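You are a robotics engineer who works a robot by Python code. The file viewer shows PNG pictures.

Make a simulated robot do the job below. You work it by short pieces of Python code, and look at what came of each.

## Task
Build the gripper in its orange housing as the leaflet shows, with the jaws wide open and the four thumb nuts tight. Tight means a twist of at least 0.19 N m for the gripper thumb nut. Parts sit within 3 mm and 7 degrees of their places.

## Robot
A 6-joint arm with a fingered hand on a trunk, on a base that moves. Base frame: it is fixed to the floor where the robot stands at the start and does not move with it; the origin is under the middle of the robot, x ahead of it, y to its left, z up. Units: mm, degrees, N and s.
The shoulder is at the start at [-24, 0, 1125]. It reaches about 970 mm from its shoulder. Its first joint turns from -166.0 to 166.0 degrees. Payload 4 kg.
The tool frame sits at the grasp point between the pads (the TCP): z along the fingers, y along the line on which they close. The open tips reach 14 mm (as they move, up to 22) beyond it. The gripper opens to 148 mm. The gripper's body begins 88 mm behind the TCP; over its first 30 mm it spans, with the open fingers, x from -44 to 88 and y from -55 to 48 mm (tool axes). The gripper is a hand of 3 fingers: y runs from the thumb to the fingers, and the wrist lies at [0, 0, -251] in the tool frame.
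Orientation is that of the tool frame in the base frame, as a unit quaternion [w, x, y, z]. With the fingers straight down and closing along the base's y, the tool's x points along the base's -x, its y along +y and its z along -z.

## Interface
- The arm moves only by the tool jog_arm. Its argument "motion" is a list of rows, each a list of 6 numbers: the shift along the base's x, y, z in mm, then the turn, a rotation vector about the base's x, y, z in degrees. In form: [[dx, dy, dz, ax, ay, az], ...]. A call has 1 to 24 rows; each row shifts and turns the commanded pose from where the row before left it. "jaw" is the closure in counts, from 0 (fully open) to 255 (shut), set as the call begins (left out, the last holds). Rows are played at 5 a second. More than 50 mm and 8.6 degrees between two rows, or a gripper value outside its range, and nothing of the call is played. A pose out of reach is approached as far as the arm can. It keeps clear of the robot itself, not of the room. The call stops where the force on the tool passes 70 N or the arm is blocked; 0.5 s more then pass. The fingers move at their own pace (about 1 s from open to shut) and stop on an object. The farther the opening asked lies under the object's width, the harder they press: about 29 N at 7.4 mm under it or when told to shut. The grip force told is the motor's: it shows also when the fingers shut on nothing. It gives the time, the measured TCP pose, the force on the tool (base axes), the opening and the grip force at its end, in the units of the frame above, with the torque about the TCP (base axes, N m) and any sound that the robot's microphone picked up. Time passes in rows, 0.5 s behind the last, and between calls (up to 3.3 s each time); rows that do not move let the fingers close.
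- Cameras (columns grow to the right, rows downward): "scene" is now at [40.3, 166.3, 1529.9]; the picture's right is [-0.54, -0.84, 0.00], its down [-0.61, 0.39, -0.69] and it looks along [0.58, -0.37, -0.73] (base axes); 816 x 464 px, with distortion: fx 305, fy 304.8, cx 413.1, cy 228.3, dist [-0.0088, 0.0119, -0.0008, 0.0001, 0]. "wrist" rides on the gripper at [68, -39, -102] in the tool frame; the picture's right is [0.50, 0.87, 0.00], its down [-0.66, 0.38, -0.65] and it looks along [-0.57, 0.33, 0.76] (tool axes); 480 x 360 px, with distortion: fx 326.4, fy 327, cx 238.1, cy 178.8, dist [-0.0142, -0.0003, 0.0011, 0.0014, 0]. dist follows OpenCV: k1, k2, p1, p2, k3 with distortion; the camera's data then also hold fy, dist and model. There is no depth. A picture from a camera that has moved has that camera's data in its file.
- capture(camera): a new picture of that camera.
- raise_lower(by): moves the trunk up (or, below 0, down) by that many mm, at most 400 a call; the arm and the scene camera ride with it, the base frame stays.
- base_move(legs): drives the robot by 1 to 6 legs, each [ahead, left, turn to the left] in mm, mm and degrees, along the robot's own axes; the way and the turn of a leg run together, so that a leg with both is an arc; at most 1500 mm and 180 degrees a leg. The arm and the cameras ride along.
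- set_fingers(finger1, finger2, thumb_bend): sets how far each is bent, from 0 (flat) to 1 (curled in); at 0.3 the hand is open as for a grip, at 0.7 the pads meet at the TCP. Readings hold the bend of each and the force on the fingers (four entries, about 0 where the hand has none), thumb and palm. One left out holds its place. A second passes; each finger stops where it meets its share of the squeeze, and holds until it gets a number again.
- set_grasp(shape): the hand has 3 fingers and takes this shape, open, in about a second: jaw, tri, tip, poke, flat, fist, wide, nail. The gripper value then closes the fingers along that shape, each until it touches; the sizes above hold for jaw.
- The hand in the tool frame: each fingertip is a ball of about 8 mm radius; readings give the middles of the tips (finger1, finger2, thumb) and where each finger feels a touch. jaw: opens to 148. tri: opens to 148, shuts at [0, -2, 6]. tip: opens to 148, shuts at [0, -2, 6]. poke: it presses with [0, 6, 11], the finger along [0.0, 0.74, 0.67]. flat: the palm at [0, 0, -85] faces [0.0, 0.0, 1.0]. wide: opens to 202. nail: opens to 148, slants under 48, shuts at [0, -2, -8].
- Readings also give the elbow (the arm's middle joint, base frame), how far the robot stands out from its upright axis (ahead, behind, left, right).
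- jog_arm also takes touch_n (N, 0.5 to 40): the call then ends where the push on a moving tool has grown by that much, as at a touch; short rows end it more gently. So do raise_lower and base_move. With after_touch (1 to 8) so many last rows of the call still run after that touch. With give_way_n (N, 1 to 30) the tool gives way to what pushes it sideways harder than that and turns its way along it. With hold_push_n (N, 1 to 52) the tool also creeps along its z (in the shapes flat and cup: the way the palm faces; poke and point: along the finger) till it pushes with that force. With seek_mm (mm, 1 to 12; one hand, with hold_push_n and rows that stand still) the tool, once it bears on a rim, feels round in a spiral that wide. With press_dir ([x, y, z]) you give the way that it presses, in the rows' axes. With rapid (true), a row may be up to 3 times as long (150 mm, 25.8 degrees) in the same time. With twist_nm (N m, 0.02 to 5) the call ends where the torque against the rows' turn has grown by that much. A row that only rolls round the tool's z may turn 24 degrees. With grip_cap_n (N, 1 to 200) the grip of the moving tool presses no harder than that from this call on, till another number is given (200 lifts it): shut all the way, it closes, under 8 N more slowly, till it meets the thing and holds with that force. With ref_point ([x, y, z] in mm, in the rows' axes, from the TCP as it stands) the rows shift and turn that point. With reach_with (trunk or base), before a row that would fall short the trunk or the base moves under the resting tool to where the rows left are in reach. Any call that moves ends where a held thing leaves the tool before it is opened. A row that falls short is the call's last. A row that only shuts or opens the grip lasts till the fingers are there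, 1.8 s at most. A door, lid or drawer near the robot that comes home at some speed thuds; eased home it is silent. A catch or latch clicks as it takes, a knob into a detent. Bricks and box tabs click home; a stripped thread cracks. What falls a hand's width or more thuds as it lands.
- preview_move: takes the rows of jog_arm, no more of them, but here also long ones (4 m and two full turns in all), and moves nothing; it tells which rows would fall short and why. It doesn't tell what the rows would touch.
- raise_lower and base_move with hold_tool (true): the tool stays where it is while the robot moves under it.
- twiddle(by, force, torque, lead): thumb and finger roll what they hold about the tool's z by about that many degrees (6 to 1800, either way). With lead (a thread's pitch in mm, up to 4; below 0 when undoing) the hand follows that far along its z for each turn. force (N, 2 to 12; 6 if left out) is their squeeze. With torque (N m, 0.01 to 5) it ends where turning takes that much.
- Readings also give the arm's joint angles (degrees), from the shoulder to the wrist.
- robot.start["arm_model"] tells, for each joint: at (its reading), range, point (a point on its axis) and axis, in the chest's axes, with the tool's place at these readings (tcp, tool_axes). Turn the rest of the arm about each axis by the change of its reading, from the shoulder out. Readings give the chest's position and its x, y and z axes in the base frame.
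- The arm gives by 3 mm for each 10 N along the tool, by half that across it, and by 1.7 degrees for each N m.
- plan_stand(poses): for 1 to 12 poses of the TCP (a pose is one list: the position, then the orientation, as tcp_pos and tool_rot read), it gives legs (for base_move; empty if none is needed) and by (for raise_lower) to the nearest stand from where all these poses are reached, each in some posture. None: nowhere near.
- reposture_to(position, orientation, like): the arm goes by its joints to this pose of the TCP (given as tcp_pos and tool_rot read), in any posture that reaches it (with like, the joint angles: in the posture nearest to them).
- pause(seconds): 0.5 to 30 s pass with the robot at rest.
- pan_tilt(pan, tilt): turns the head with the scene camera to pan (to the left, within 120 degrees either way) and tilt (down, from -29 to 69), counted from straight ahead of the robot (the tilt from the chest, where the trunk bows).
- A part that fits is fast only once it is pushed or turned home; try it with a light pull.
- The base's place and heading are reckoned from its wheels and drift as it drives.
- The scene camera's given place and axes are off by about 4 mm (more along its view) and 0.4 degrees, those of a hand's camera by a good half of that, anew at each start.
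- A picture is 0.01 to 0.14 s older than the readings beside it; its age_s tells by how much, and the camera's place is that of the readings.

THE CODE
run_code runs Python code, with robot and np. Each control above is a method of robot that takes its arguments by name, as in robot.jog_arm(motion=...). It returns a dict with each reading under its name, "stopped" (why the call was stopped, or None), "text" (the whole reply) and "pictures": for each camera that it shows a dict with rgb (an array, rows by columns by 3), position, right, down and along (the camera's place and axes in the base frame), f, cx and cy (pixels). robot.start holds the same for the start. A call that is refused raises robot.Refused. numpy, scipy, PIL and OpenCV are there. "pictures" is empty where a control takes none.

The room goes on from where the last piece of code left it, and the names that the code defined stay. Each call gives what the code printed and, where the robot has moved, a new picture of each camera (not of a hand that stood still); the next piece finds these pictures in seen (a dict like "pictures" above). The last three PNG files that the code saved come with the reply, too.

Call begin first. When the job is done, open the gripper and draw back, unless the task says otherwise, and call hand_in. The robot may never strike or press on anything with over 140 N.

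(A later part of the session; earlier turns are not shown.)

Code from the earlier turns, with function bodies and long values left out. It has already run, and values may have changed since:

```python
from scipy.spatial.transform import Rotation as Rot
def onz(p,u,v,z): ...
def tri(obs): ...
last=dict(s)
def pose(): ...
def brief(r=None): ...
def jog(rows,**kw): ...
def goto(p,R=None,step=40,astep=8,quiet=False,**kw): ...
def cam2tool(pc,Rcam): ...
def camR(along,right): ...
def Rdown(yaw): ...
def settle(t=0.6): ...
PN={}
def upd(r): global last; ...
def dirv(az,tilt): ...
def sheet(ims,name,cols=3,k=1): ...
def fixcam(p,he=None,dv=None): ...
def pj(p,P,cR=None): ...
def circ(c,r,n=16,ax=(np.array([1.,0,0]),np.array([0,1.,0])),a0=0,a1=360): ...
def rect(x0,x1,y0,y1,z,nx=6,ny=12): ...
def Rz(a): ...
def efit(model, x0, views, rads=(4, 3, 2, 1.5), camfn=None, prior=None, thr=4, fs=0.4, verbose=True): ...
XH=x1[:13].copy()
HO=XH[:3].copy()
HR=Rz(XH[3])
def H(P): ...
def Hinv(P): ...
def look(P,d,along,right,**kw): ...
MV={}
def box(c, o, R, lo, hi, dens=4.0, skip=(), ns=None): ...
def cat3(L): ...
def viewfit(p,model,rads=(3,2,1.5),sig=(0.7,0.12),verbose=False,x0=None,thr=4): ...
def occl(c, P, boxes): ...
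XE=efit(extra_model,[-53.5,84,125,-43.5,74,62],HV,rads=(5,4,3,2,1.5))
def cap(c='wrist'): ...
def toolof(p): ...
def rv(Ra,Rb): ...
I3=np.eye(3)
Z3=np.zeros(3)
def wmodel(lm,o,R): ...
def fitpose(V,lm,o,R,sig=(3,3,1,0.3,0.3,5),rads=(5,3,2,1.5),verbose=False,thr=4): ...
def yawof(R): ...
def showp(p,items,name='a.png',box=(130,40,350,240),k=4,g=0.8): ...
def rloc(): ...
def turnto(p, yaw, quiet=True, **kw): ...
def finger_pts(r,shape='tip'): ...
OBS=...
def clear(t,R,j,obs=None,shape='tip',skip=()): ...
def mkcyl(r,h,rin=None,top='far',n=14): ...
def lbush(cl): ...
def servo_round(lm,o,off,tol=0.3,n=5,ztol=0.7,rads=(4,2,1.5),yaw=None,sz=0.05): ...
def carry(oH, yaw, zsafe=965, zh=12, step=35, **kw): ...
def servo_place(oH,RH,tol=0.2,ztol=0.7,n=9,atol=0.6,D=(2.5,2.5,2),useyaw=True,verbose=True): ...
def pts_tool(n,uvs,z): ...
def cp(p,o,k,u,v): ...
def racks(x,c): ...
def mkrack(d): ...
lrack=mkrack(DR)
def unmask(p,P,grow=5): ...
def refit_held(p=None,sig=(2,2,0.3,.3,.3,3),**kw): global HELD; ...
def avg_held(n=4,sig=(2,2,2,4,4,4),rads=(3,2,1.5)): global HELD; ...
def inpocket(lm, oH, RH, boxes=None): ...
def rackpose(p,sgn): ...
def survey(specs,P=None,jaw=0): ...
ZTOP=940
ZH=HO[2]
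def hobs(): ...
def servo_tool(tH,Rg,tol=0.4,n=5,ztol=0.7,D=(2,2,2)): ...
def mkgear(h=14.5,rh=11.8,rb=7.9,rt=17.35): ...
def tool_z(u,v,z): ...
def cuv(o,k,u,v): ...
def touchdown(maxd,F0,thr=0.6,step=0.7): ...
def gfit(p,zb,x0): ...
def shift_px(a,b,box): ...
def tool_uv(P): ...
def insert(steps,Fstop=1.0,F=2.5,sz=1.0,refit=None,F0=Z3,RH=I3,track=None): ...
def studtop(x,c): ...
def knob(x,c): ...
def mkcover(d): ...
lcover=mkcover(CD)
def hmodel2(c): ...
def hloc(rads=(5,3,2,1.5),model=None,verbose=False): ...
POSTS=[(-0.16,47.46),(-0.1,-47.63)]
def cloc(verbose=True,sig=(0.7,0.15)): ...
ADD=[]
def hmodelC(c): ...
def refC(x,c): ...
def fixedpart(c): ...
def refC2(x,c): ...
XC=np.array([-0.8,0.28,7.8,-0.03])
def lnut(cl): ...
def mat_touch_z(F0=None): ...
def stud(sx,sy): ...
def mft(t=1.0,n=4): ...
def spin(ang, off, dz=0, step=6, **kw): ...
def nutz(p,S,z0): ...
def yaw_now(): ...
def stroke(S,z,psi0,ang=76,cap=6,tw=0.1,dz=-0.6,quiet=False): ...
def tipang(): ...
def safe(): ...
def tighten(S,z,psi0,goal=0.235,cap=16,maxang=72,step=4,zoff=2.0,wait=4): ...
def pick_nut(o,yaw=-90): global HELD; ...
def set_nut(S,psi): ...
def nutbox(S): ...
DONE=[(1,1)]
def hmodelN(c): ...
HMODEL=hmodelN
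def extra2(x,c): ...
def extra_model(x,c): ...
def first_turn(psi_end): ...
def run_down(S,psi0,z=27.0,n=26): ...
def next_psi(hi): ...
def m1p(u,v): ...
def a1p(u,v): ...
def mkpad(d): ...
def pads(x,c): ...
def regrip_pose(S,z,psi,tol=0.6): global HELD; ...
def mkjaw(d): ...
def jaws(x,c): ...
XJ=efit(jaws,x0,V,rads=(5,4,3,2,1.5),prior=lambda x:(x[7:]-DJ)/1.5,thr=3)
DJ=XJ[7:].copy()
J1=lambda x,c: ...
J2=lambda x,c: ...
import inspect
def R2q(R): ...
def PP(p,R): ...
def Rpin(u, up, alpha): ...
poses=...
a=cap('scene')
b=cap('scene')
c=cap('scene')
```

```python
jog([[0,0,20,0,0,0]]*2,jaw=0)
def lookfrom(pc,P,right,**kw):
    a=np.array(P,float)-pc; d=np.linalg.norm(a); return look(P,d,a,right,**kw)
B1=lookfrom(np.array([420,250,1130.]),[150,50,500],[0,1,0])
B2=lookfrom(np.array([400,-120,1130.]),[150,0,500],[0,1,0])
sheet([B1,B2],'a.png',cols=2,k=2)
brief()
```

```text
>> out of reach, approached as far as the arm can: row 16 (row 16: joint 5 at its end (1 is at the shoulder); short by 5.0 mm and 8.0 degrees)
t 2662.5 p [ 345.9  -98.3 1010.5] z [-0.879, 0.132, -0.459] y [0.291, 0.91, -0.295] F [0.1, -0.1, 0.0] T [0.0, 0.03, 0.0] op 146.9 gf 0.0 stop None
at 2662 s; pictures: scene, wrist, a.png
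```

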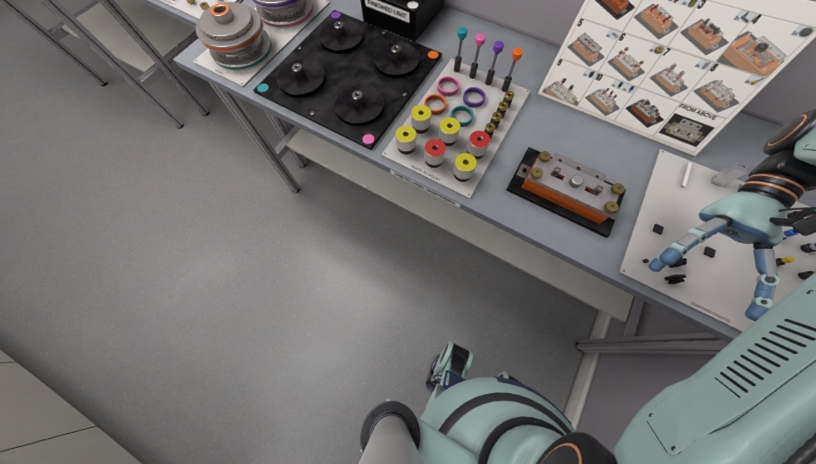

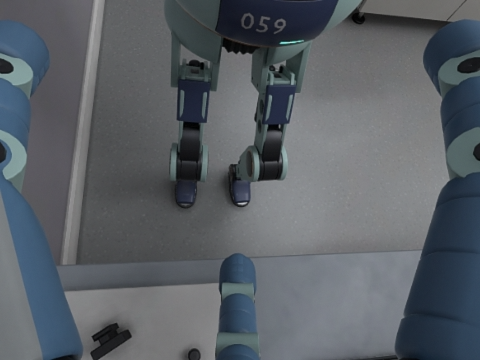

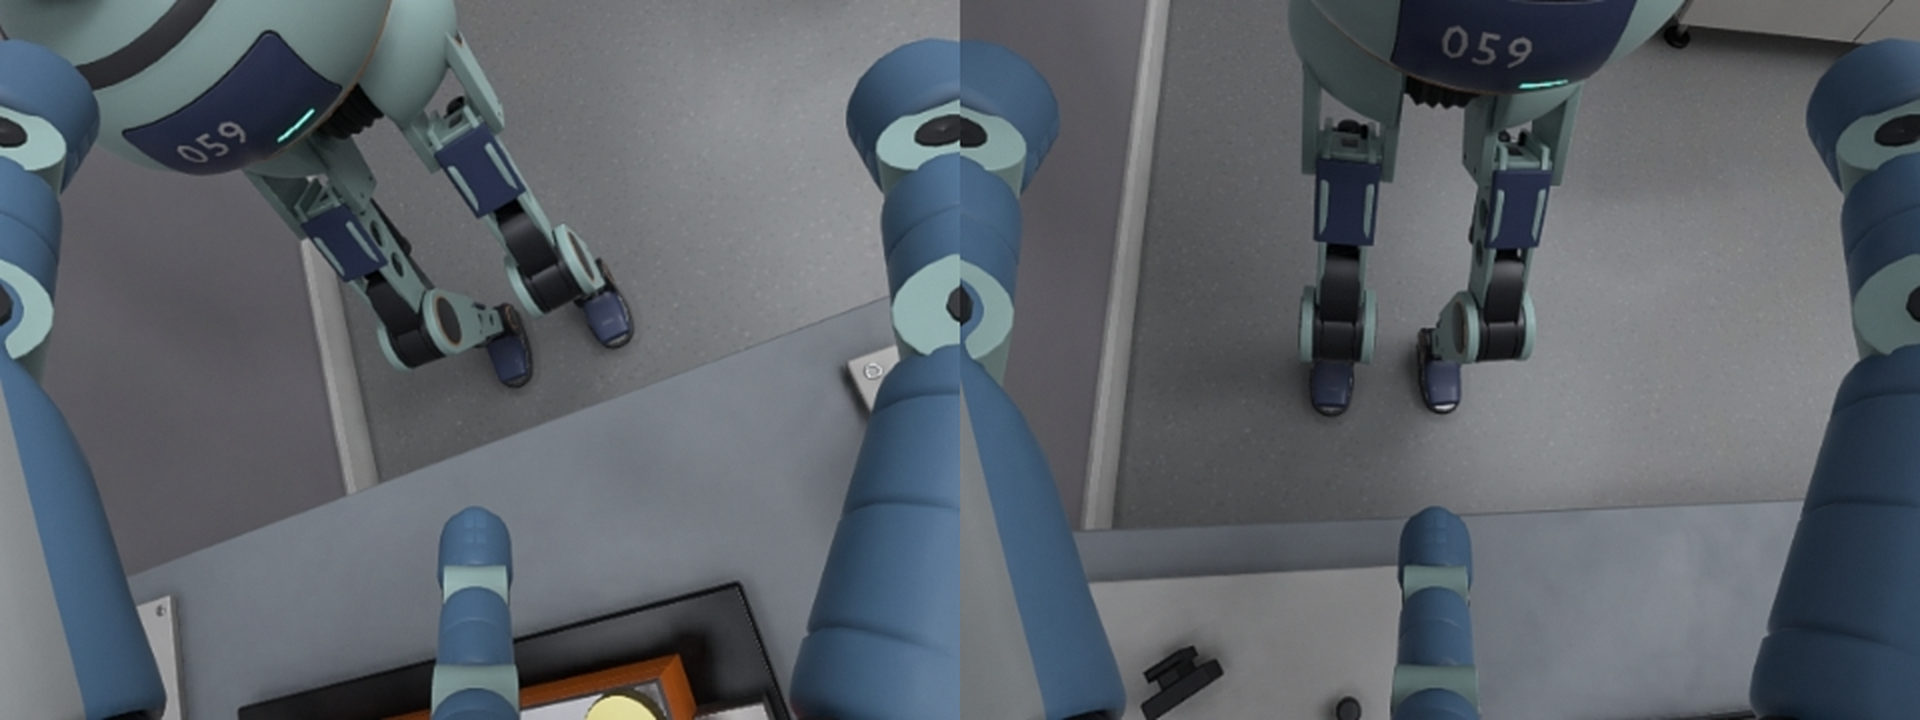

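```python
print('knee L',tri([(B1,555/2,305/2),(B2,(1503-960)/2,358/2)]))
print('knee R',tri([(B1,425/2,360/2),(B2,(1338-960)/2,360/2)]))
print('toe L',tri([(B1,618/2,345/2),(B2,(1443-960)/2,412/2)]))
print('toe R',tri([(B1,517/2,385/2),(B2,(1331-960)/2,414/2)]))
print('chest 5',tri([(B1,212/2,145/2),(B2,(1486-960)/2,48/2)]))
print('skirting',onz(B2,(1110-960)/2,520/2,0),onz(B2,(1165-960)/2,20/2,0))
print('table edge',onz(B2,(1200-960)/2,526/2,855),onz(B2,(1700-960)/2,505/2,855))
print('leg foot',onz(c,297,192,0),onz(c,580,343,0))
for z_ in (150,250,350,450,550,650,750): print(z_,onz(c,290,147,z_).round(),onz(c,625,320,z_).round())
print(last['stands out'])
```

```text
knee L (array([128.19,  98.74, 415.91]), [0.65, 0.65])
knee R (array([117.36, -97.62, 388.93]), [1.92, 1.92])
toe L (array([80.81, 99.03, 20.01]), [0.63, 0.63])
toe R (array([ 81.18, -99.4 ,  22.22]), [1.03, 1.03])
chest 5 (array([ 75.77, -17.73, 827.68]), [0.65, 0.65])
skirting [ 244.27 -449.31    0.  ] [-812.19 -448.86    0.  ]
table edge [ 362.92 -167.33  855.  ] [363.65  48.1  855.  ]
leg foot [ 393.48 1195.59    0.  ] [ 418.14 -423.53    0.  ]
150 [ 553. 1299.  150.] [ 563. -494.  150.]
250 [ 513. 1220.  250.] [ 523. -440.  250.]
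350 [ 474. 1142.  350.] [ 483. -386.  350.]
450 [ 435. 1064.  450.] [ 443. -331.  450.]
550 [396. 985. 550.] [ 403. -277.  550.]
650 [356. 907. 650.] [ 363. -223.  650.]
750 [317. 829. 750.] [ 323. -169.  750.]
[624.0, 277.0, 382.0, 260.0]
at 2662 s; pictures: none, as the robot has not moved
```

```python
goto([400,100,1040],Rdown(-90),quiet=True); settle(); brief()
HO0,HR0=HO.copy(),HR.copy()
r=upd(robot.base_move(legs=[[110,-80,0]])); print(r['text'])
settle(1.5); p=rloc(); showp(p,[HMODEL],box=(0,0,480,360),k=2)
```

```text
t 2665.7 p [ 399.4   99.5 1041.6] z [-0.007, 0.004, -1.0] y [1.0, 0.0, -0.007] F [0.1, -0.3, -0.3] T [-0.01, -0.04, 0.0] op 146.9 gf 0.1 stop None
time: 2667.4
tcp_pos: [507.1, 19.1, 1041.0]
tool_rot: [-0.003, 0.707, 0.707, 0.0]
contact_force: [0.4, 0.9, -0.2]
ft_torque: [0.01, 0.01, 0.01]
opening: 146.9
grip_force: 0.1
shape: tip
bend: [0.3, 0.3, 0.31]
finger forces: [0.0, 0.1, 0.1, 0.0, 0.1, 0.0]
fingertips: [[71.4, 41.2, 5.9], [-71.3, 41.0, 6.1], [-0.2, -81.7, 6.8]]
joint angles: [-13.8, 8.7, 0.0, 112.0, -2.0, 52.2, 14.8]
elbow: [221.1, -58.6, 1472.6]
trunk travel left (down, up): [-276.0, 41.0]
robot x, y, heading: [103.3, -77.1, -0.2]
stands out: [455.0, 277.0, 381.0, 260.0]
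chest position: [53.9, -79.4, 1131.0]
chest axes: [[0.9913, -0.0011, -0.1319], [0.0011, 1.0, 0.0004], [0.1319, -0.0005, 0.9913]]
head pan, tilt: [29.9, 68.8]
at 2669 s; pictures: scene, wrist, a.png
```

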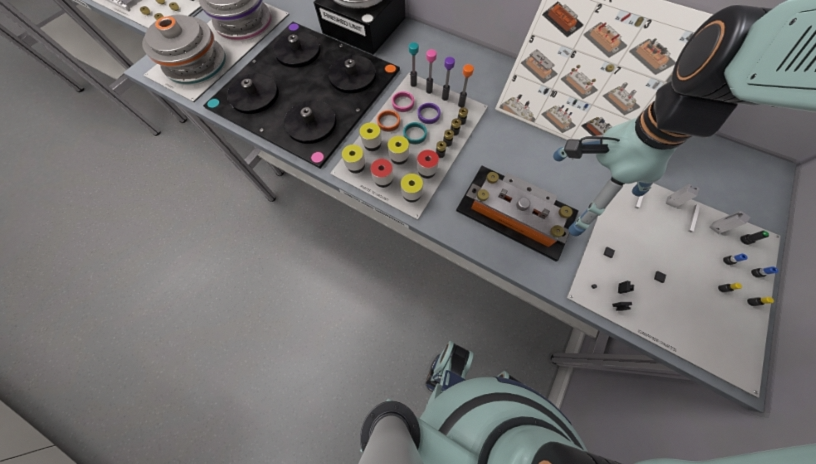

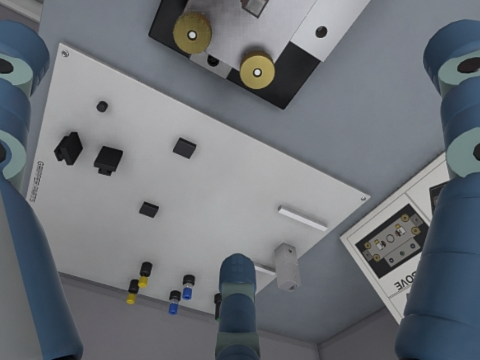

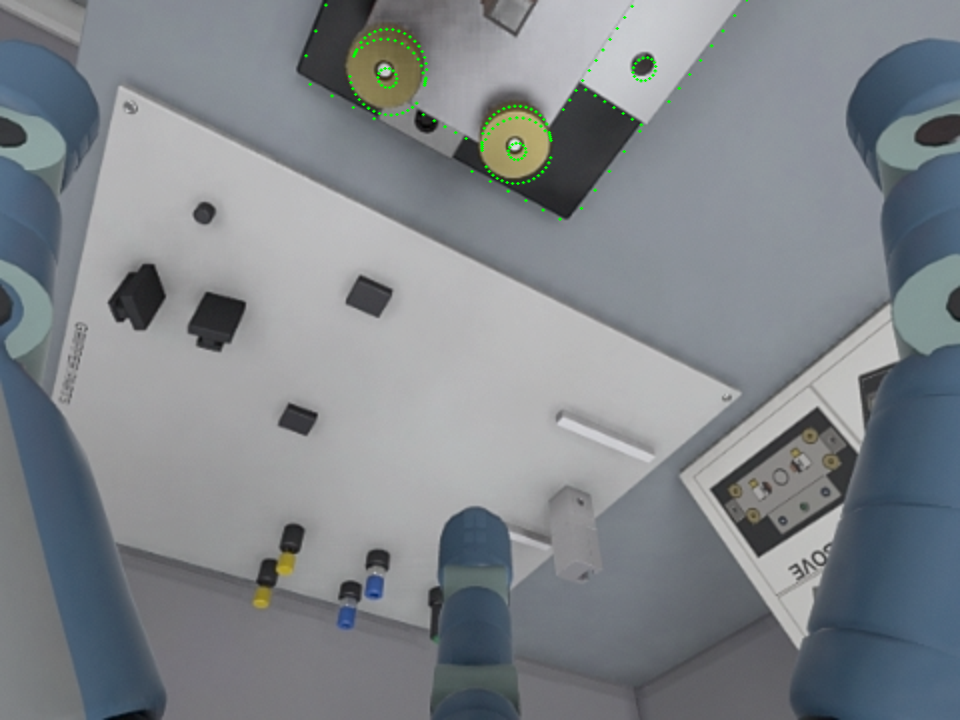

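```python
print(ADD, ZH)
def reloc(specs,rads=(8,5,3,2,1.5)):
    global HO,HR
    V=[]; P=H([0,0,10])
    for az,t,d in specs:
        a,r_=dirv(az,t); pt,R=cam2tool(P-a*d,camR(a,r_))
        tips=np.array([[71,41,14],[-71,41,14],[0,-82,14]])@R.T+pt; assert tips[:,2].min()>ZTOP,tips
        goto(pt,R,quiet=True); settle(); V.append(rloc())
    O,Rr=HO.copy(),HR.copy()
    def lm(cl):
        P,T_,M=HMODEL(H(cl)); return Hinv(P),T_@HR,M
    for p in V:
        o,R=fitpose(p,lm,O,Rr,sig=(5,5,2,.02,.02,2),rads=rads); print('  view',o-O,round(yawof(R)-yawof(Rr),2))
    o,R=fitpose(V,lm,O,Rr,sig=(5,5,2,.02,.02,2),rads=rads,verbose=True); print('shift',o-O,yawof(R))
    HO,HR=o,Rz(yawof(R)) ; return V,O,Rr
print(Rz(10))
V,O_,R_=reloc([(-90,25,260),(-130,25,260),(-180,25,260),(-40,25,260)])
sheet([showp(p,[HMODEL],None,box=(0,0,480,360),k=2) for p in V],'a.png',cols=2)
```

```text
[] 902.9384479232851
[[ 0.98 -0.17  0.  ]
 [ 0.17  0.98  0.  ]
 [ 0.    0.    1.  ]]
  view [-1.92  0.62 -0.16] -0.15
  view [-0.82  0.41 -0.43] -0.11
  view [-0.78  1.07 -2.62] -0.0
  view [-2.75  1.35 -0.54] -0.13
  med|res| [0.51, 0.54, 0.43, 0.47] n [417, 442, 513, 475]
shift [-1.19  0.78 -2.7 ] -0.09315144345233348
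at 2680 s; pictures: scene, wrist, a.png
```

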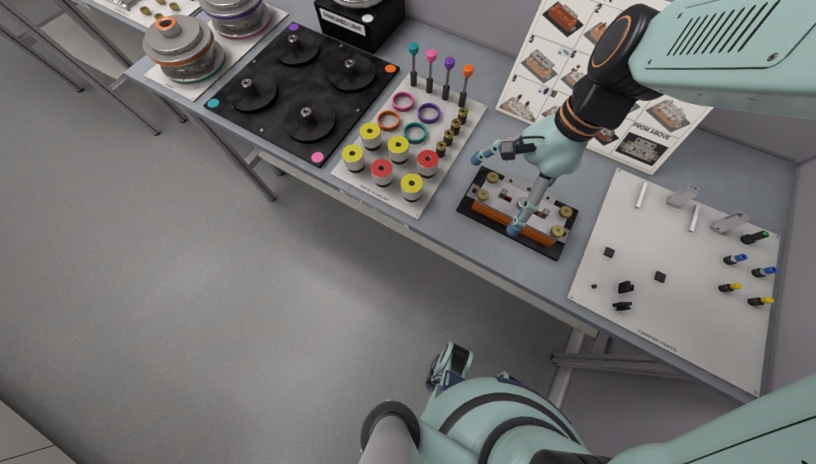

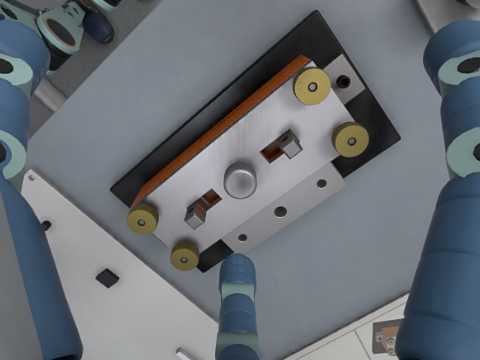

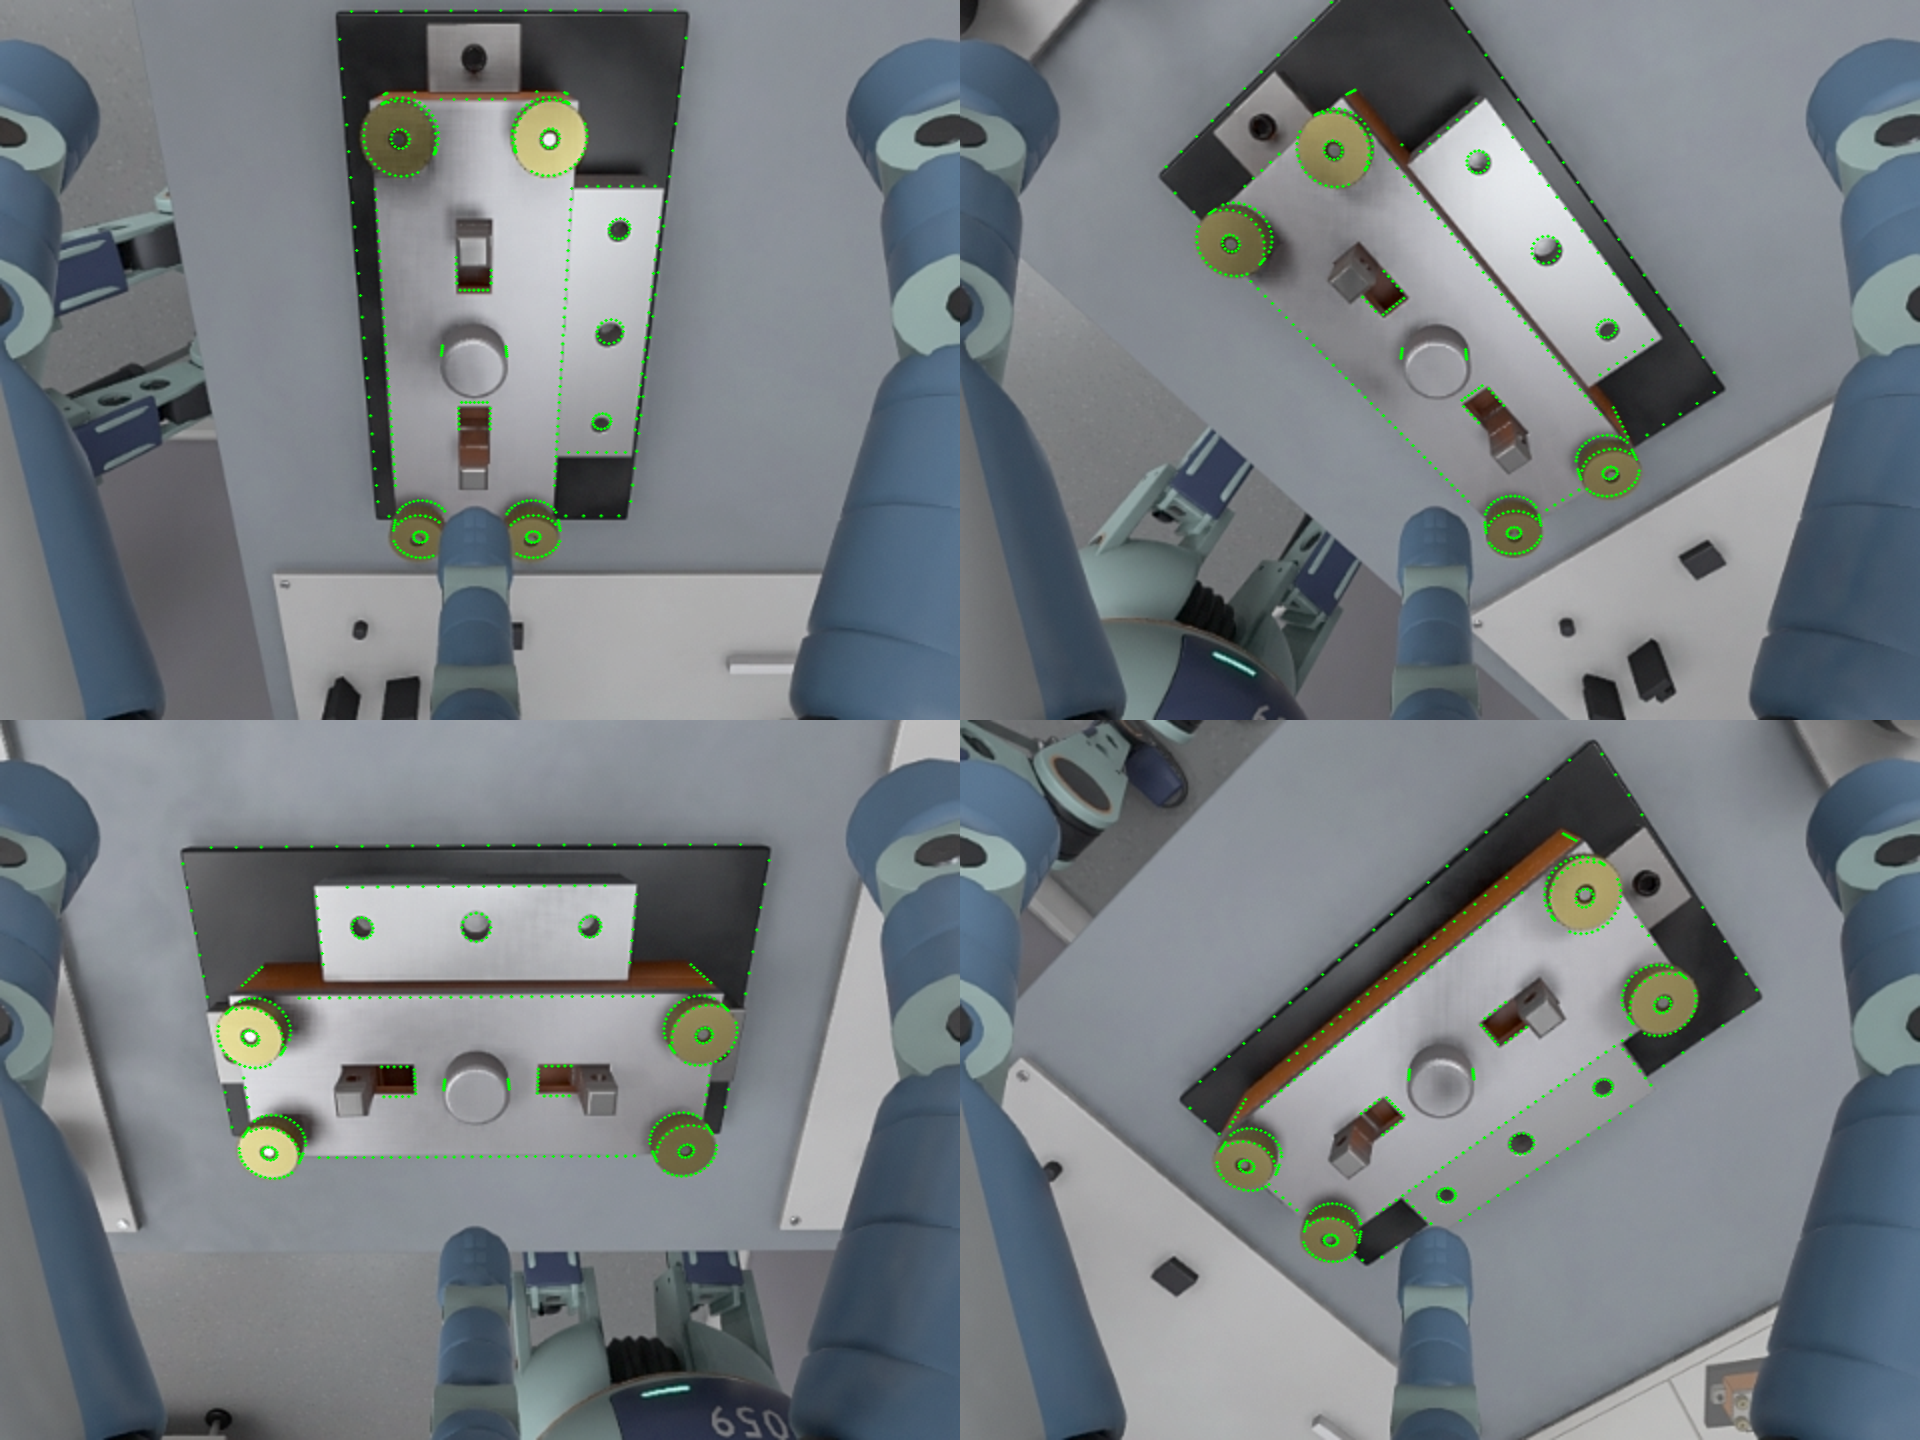

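```python
HO=np.array([HO[0],HO[1],HO0[2]])
def reloc2(V,it=2):
    global HO,HR
    for k in range(it):
        D=[]
        for p in V:
            p.pop('dv',None); t0,R0=toolof(p); c0=fixcam(p)[0]
            d=viewfit(p,HMODEL,rads=(5,3,2,1.5),sig=(1.5,0.3)); p['t'],p['R']=toolof(p)
            # where the housing's origin lies in the uncorrected frame
            Rd=Rot.from_rotvec(np.radians(d[3:])).as_matrix(); o=c0+Rd.T@(HO-c0-d[:3]); D.append([*(o-HO),*(-d[3:])])
        D=np.array(D); print(D); m=D.mean(0); HO=HO+[m[0],m[1],0]; HR=Rz(m[5])@HR
    print(HO-HO0,yawof(HR))
reloc2(V)
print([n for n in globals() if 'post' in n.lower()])
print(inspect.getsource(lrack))
```

```text
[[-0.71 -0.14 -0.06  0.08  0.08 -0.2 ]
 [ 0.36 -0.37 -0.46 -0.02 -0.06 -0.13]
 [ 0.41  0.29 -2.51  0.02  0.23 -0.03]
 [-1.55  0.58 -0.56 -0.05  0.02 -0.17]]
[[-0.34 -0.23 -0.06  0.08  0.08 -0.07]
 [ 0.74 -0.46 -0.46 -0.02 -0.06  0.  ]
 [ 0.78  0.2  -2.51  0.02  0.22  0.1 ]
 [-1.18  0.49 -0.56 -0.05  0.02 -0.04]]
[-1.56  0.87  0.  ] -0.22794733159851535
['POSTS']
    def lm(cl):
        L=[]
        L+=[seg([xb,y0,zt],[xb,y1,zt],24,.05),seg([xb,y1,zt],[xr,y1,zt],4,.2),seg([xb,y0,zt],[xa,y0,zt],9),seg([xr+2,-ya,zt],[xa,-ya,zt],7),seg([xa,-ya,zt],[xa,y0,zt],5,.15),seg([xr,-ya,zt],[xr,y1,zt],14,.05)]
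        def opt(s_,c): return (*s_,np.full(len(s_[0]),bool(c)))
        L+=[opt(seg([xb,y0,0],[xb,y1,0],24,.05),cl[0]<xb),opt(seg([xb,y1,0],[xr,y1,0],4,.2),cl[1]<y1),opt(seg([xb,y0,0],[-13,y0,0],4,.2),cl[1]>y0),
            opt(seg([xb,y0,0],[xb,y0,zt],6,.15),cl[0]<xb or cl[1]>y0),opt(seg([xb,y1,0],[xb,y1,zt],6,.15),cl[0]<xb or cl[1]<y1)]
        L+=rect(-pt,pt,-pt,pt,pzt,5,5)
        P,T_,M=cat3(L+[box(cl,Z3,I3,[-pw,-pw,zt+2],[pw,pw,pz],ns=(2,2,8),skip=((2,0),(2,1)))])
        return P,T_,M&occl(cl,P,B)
at 2680 s; pictures: none, as the robot has not moved
```

```python
print(POSTS)
SH=HO-HO0; dyaw=yawof(HR)-yawof(HR0)
def N(p): 
    p=np.array(p,float); return H((p-HO0)@HR0)
PV=[]
for P,az,t,d in [([0,47,18],-20,50,175),([0,0,18],0,45,185),([0,-47,18],-20,50,175),([0,0,18],-60,35,190)]:
    a,r_=dirv(az,t); pt,R=cam2tool(H(P)-a*d,camR(a,r_))
    tips=np.array([[71,41,14],[-71,41,14],[0,-82,14]])@R.T+pt; print(tips[:,2].round(), Hinv(pt).round())
```

```text
[(-0.16, 47.46), (-0.1, -47.63)]
[924. 943. 924.] [-38.  59.  41.]
[937. 947. 938.] [-45.  -2.  52.]
[924. 943. 924.] [-38. -35.  41.]
[956. 944. 956.] [-22.  35.  63.]
at 2680 s; pictures: none, as the robot has not moved
```

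```python
JON=[]
def hobs2():
    o={'nut%d'%i:('c',*H([sx*24.9,sy*83.8,0])[:2],12.2,ZH+23.5) for i,(sx,sy) in enumerate([(1,1),(1,-1),(-1,1),(-1,-1)])}
    for s in(1,-1):
        o['post%d'%s]=('b',*H([0,s*47.5,0])[:2],6,6,ZH+28.4)
        if s in JON: o['jaw%d'%s]=('b',*H([0,s*47.5,0])[:2],11,11,ZH+68)
    o['body']=('b',*HO[:2],36,95,ZH+7.8); o['knob']=('c',*HO[:2],13,ZH+23.5); o['manif']=('b',*H([55,0,0])[:2],19,62,ZH-10); o['base']=('b',*H([15,0,0])[:2],70,125,ZH-40)
    o['clamps']=('b',*HO[:2],18,123,ZH-15); o['table']=('b',700,0,337,2000,857.5)
    return o
def viewH(P,az,t,d,j=0,minc=10):
    a,r_=dirv(az,t); pt,R=cam2tool(H(P)-a*d,camR(a,r_)); p0,R0=pose()
    for f in np.linspace(0.1,1,10):
        Ri=Rot.from_rotvec(np.radians(rv(R,R0))*f).as_matrix()@R0; cl=clear(p0+(pt-p0)*f,Ri,j,hobs2()); assert cl[0]>minc,(f,cl)
    goto(pt,R,quiet=True,jaw=j); settle(); return hloc()
PV=[viewH(*s) for s in [([0,47,18],-20,50,205),([0,0,18],0,50,205),([0,-47,18],-20,50,205),([0,0,18],-60,35,195),([0,0,18],-120,35,195)]]
def lpost(cl,zh=17.7,rh=2.75,hole=True):
    L=rect(-4.61,4.61,-4.61,4.61,28.2,5,5)+[box(cl,Z3,I3,[-5.86,-5.86,9],[5.86,5.86,26],ns=(2,2,8),skip=((2,0),(2,1)))]
    if hole and abs(cl[0])>30: L.append(circ([5.86*np.sign(cl[0]),0,zh],rh,14,ax=(np.array([0,1.,0]),np.array([0,0,1.]))))
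    return cat3(L)
for i,s in enumerate((1,-1)):
    f=lambda x,c: wmodel(lambda cl:lpost(cl,x[3],x[4]),H([x[0],x[1],0]),HR@Rz(x[2]))(c)
    x=efit(f,[*POSTS[i],0,17.7,2.75],PV,rads=(3,2,1.5)); print(s,x); POSTS[i]=(x[0],x[1])
ims=[]
for p in PV[:3]:
  for i in (0,1):
    u,v=pj(p,H([*POSTS[i],18]))[0].astype(int); ims.append(showp(p,[wmodel(lpost,H([*POSTS[i],0]),HR)],None,box=(u-32,v-32,u+32,v+32),k=8))
sheet(ims,'a.png',cols=3)
```

```text
med|res| [0.25, 0.17, 0.47, 0.24, 0.17] n [45, 49, 54, 56, 48]
1 [-0.3  47.58  1.17 18.95  2.82]
  med|res| [0.21, 0.17, 0.27, 0.25, 0.31] n [52, 53, 58, 48, 45]
-1 [ -0.21 -47.1   -0.27  18.86   2.76]
at 2690 s; pictures: scene, wrist, a.png
```

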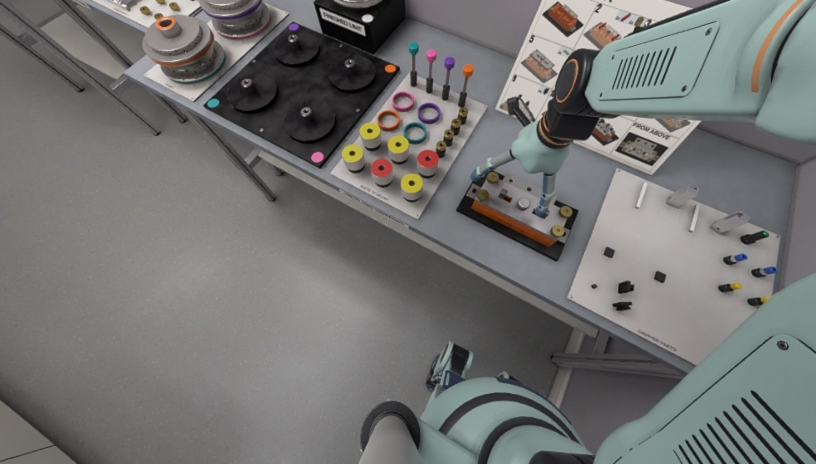

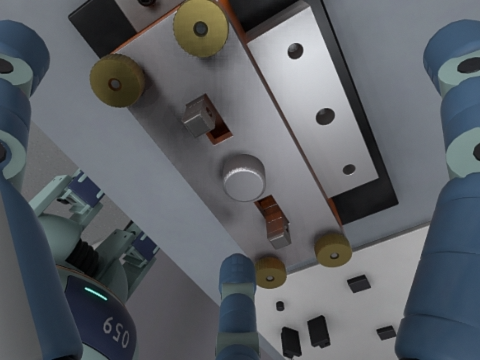

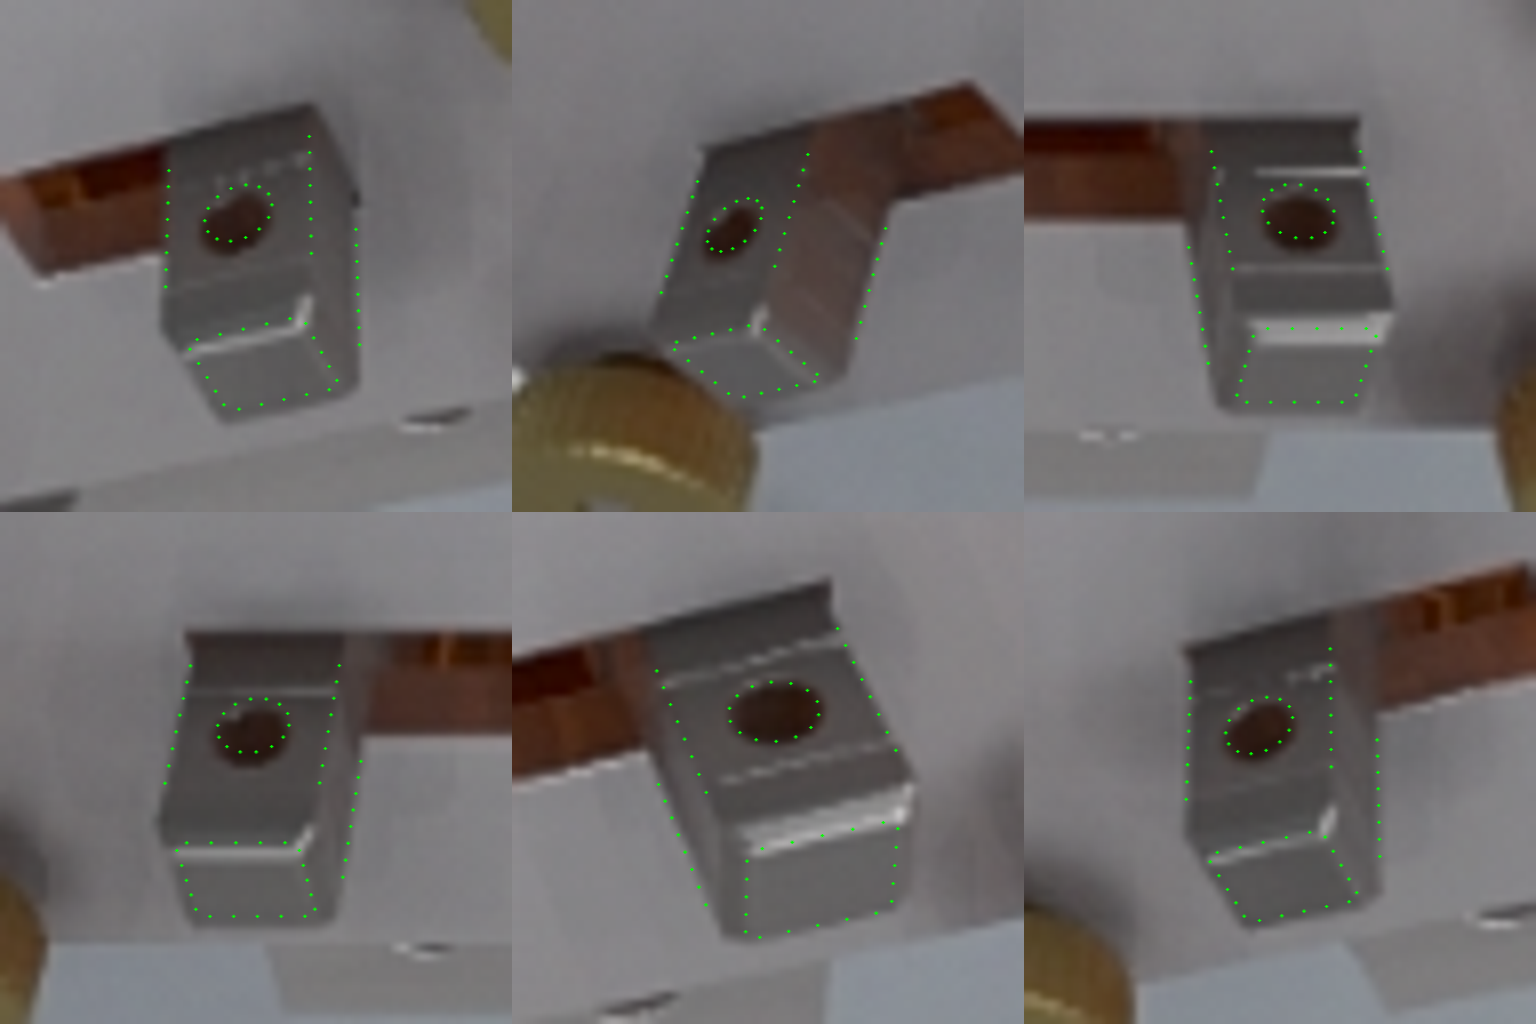

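```python
print([p['dv'] for p in PV]); print(XC,XH,XE)
showp(PV[1],[HMODEL],'a.png',box=(50,60,430,300),k=4)
showp(PV[2],[HMODEL],'b.png',box=(50,60,480,300),k=4)
```

```text
[array([ 0.35, -0.04,  0.68,  0.08,  0.07,  0.09]), array([ 0.65,  0.67,  0.16, -0.05,  0.2 , -0.09]), array([-0.99,  0.93, -1.34, -0.38, -0.25,  0.09]), array([ 0.94,  0.07,  0.52,  0.01,  0.08, -0.01]), array([ 0.49, -0.17,  0.61,  0.05,  0.  ,  0.02])]
[-0.8   0.28  7.8  -0.03] [502.16  98.41 902.94  -0.12  35.84  94.64  26.37  66.1   57.79  44.86 -10.02   5.65   4.15] [-54.7   84.48 124.53 -41.32  73.57  61.77]
at 2690 s; pictures: a.png, b.png
```

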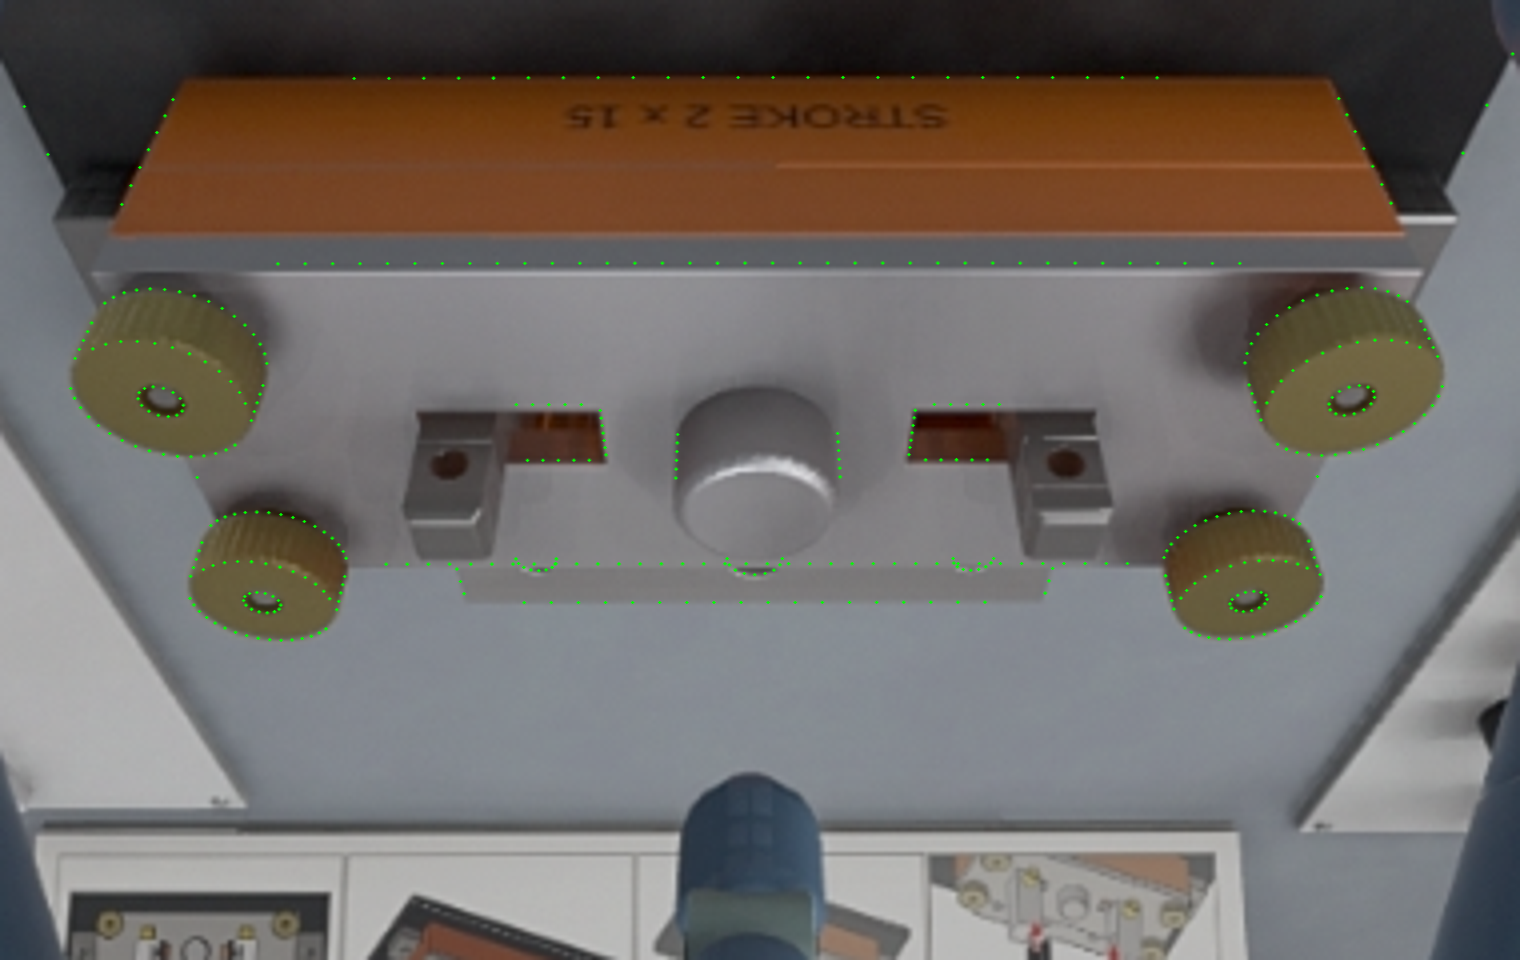

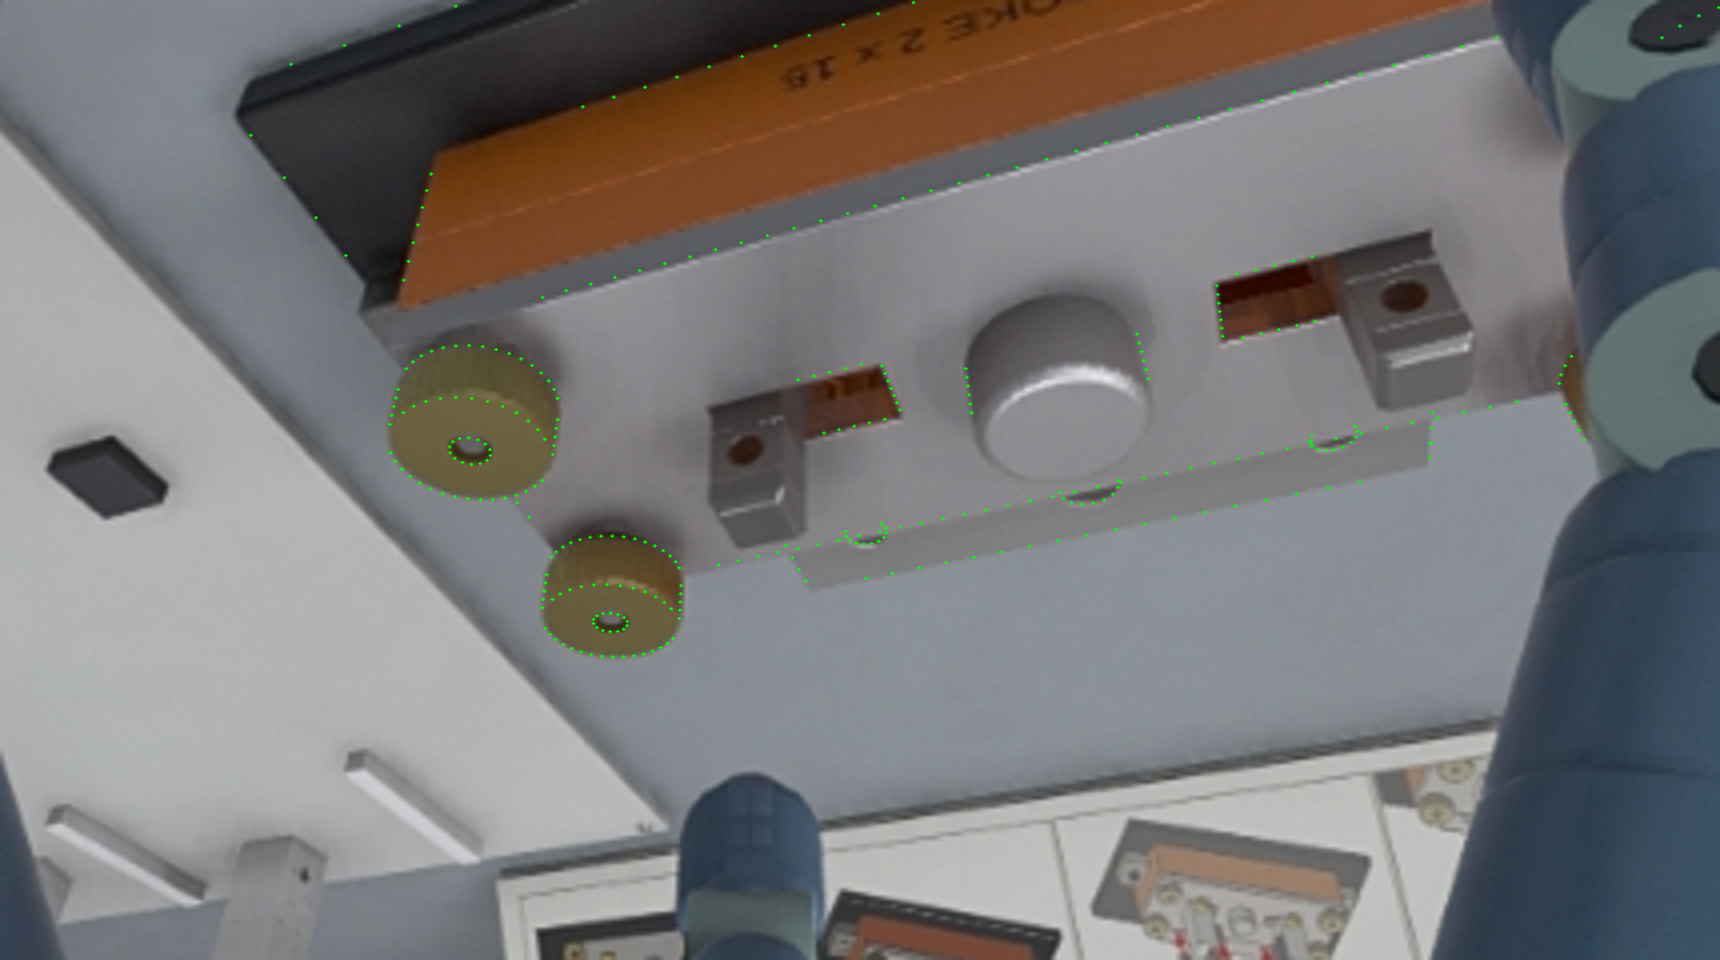

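```python
VV=V+PV
def cover_only(x,c):
    cl=Hinv(c); R=Rz(x[3]); P,T_,M=lcover((cl-x[:3])@R); P=P@R.T+x[:3]; T_=T_@R.T
    slot=(abs(P[:,0])<8)&(abs(P[:,1])<56); hole=(abs(abs(P[:,0])-25)<5)&(abs(abs(P[:,1])-84)<5)
    M=M&~hole&~(slot&(abs(P[:,1])>39))
    B=[([-6,41.5,0],[6,53.5,28.3]),([-6,-53.6,0],[6,-41.6,28.3])]+[([s[0]-13,s[1]-13,7],[s[0]+13,s[1]+13,24]) for s in [stud(*d) for d in DONE]]+ADD
    return H(P),T_@HR.T,M&occl(cl,P,B)
def lpost2(cl,zh,rh,zt,pt,pw):
    L=rect(-pt,pt,-pt,pt,zt,5,5)+[box(cl,Z3,I3,[-pw,-pw,9],[pw,pw,26],ns=(2,2,8),skip=((2,0),(2,1)))]
    if abs(cl[0])>30: L.append(circ([pw*np.sign(cl[0]),0,zh],rh,14,ax=(np.array([0,1.,0]),np.array([0,0,1.]))))
    return cat3(L)
XPo=np.array([*POSTS[0],0,*POSTS[1],0,18.9,2.78,28.2,4.61,5.86])
for it in range(3):
    XC=efit(cover_only,XC,VV,rads=(3,2,1.5),verbose=it==2); print(XC)
    for p in VV: viewfit(p,HMODEL,rads=(3,2,1.5),sig=(1.5,0.3))
fp=lambda x,c: cat3([wmodel(lambda cl:lpost2(cl,*x[6:]),H([x[3*i],x[3*i+1],0]),HR@Rz(x[3*i+2]))(c) for i in(0,1)])
XPo=efit(fp,XPo,VV,rads=(3,2,1.5)); print(XPo)
ims=[]
for p in PV[:3]+V[2:3]:
  for i in (0,1):
    u,v=pj(p,H([*POSTS[i],18]))[0].astype(int); ims.append(showp(p,[lambda c:fp(XPo,c),HMODEL],None,box=(u-32,v-32,u+32,v+32),k=6))
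sheet(ims,'a.png',cols=4)
```

```text
[-0.09  0.04  8.12  0.04]
[ 0.01 -0.    8.1   0.06]
  med|res| [0.18, 0.15, 0.19, 0.23, 0.14, 0.16, 0.14, 0.34, 0.15] n [111, 108, 112, 116, 104, 107, 106, 108, 111]
[ 0.06 -0.02  8.09  0.06]
  med|res| [0.74, 0.16, 0.22, 0.2, 0.15, 0.13, 0.16, 0.25, 0.2] n [70, 102, 113, 106, 107, 111, 111, 112, 108]
[ -0.16  47.47   0.87  -0.19 -47.18  -0.15  18.99   2.8   29.13   5.17   5.87]
at 2690 s; pictures: a.png
```

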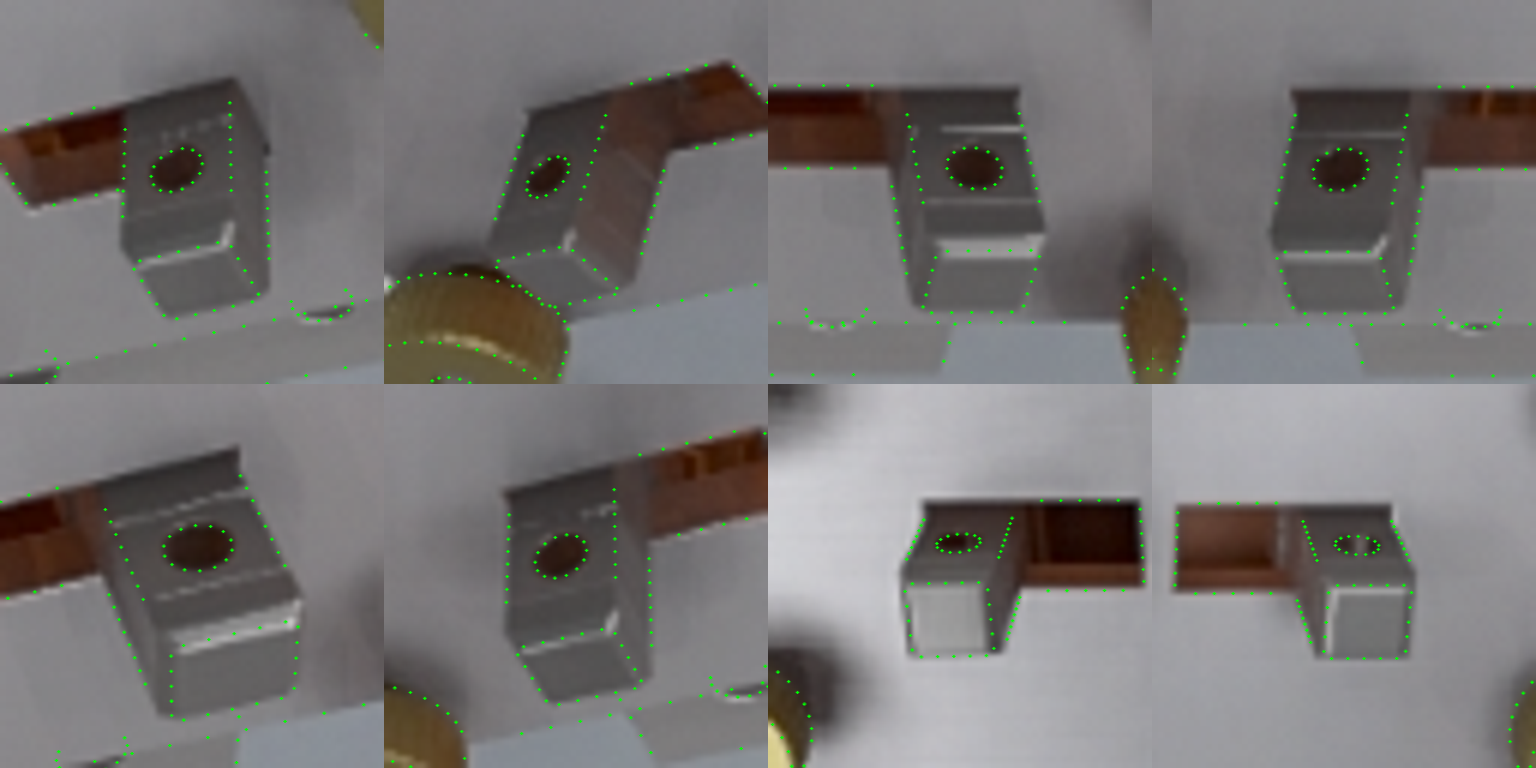

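```python
POSTS=[tuple(XPo[0:2]),tuple(XPo[3:5])]; print(XJ,DJ)
for k,o in list(OBS.items()):
    q=N([o[1],o[2],880]); OBS[k]=(o[0],float(q[0]),float(q[1]),*o[3:])
ljaw=mkjaw(DJ)
J1=N([718.2,-211.0,916.3]); RJ1=Rz(-90.2+dyaw); J2=N([700.8,-312.1,916.3]); RJ2=Rz(-19.1+dyaw)
p0,_=pose(); goto([p0[0],p0[1],1010],Rdown(-90),quiet=True)
turnto(J1+[0,0,75],-45,jaw=120); settle(); pa=rloc()
r=turnto(J1+[0,0,45],0); settle(); pb=rloc()
J1,RJ1=fitpose([pa,pb],ljaw,J1,RJ1,sig=(3,3,1.5,.1,.1,4),verbose=True); print(J1,yawof(RJ1))
sheet([showp(p,[wmodel(ljaw,J1,RJ1)],None,box=(160,0,320,180),k=5) for p in (pa,pb)],'a.png',cols=2)
```

```text
[ 718.21 -210.97  -90.23  700.82 -312.09  -19.13  916.21   10.86   10.97   59.67    2.8     6.63    3.6     7.5 ] [10.86 10.97 59.67  2.8   6.63  3.6   7.5 ]
  med|res| [0.23, 0.19] n [84, 98]
[ 717.92 -209.71  914.77] -90.82459580807277
at 2697 s; pictures: scene, wrist, a.png
```

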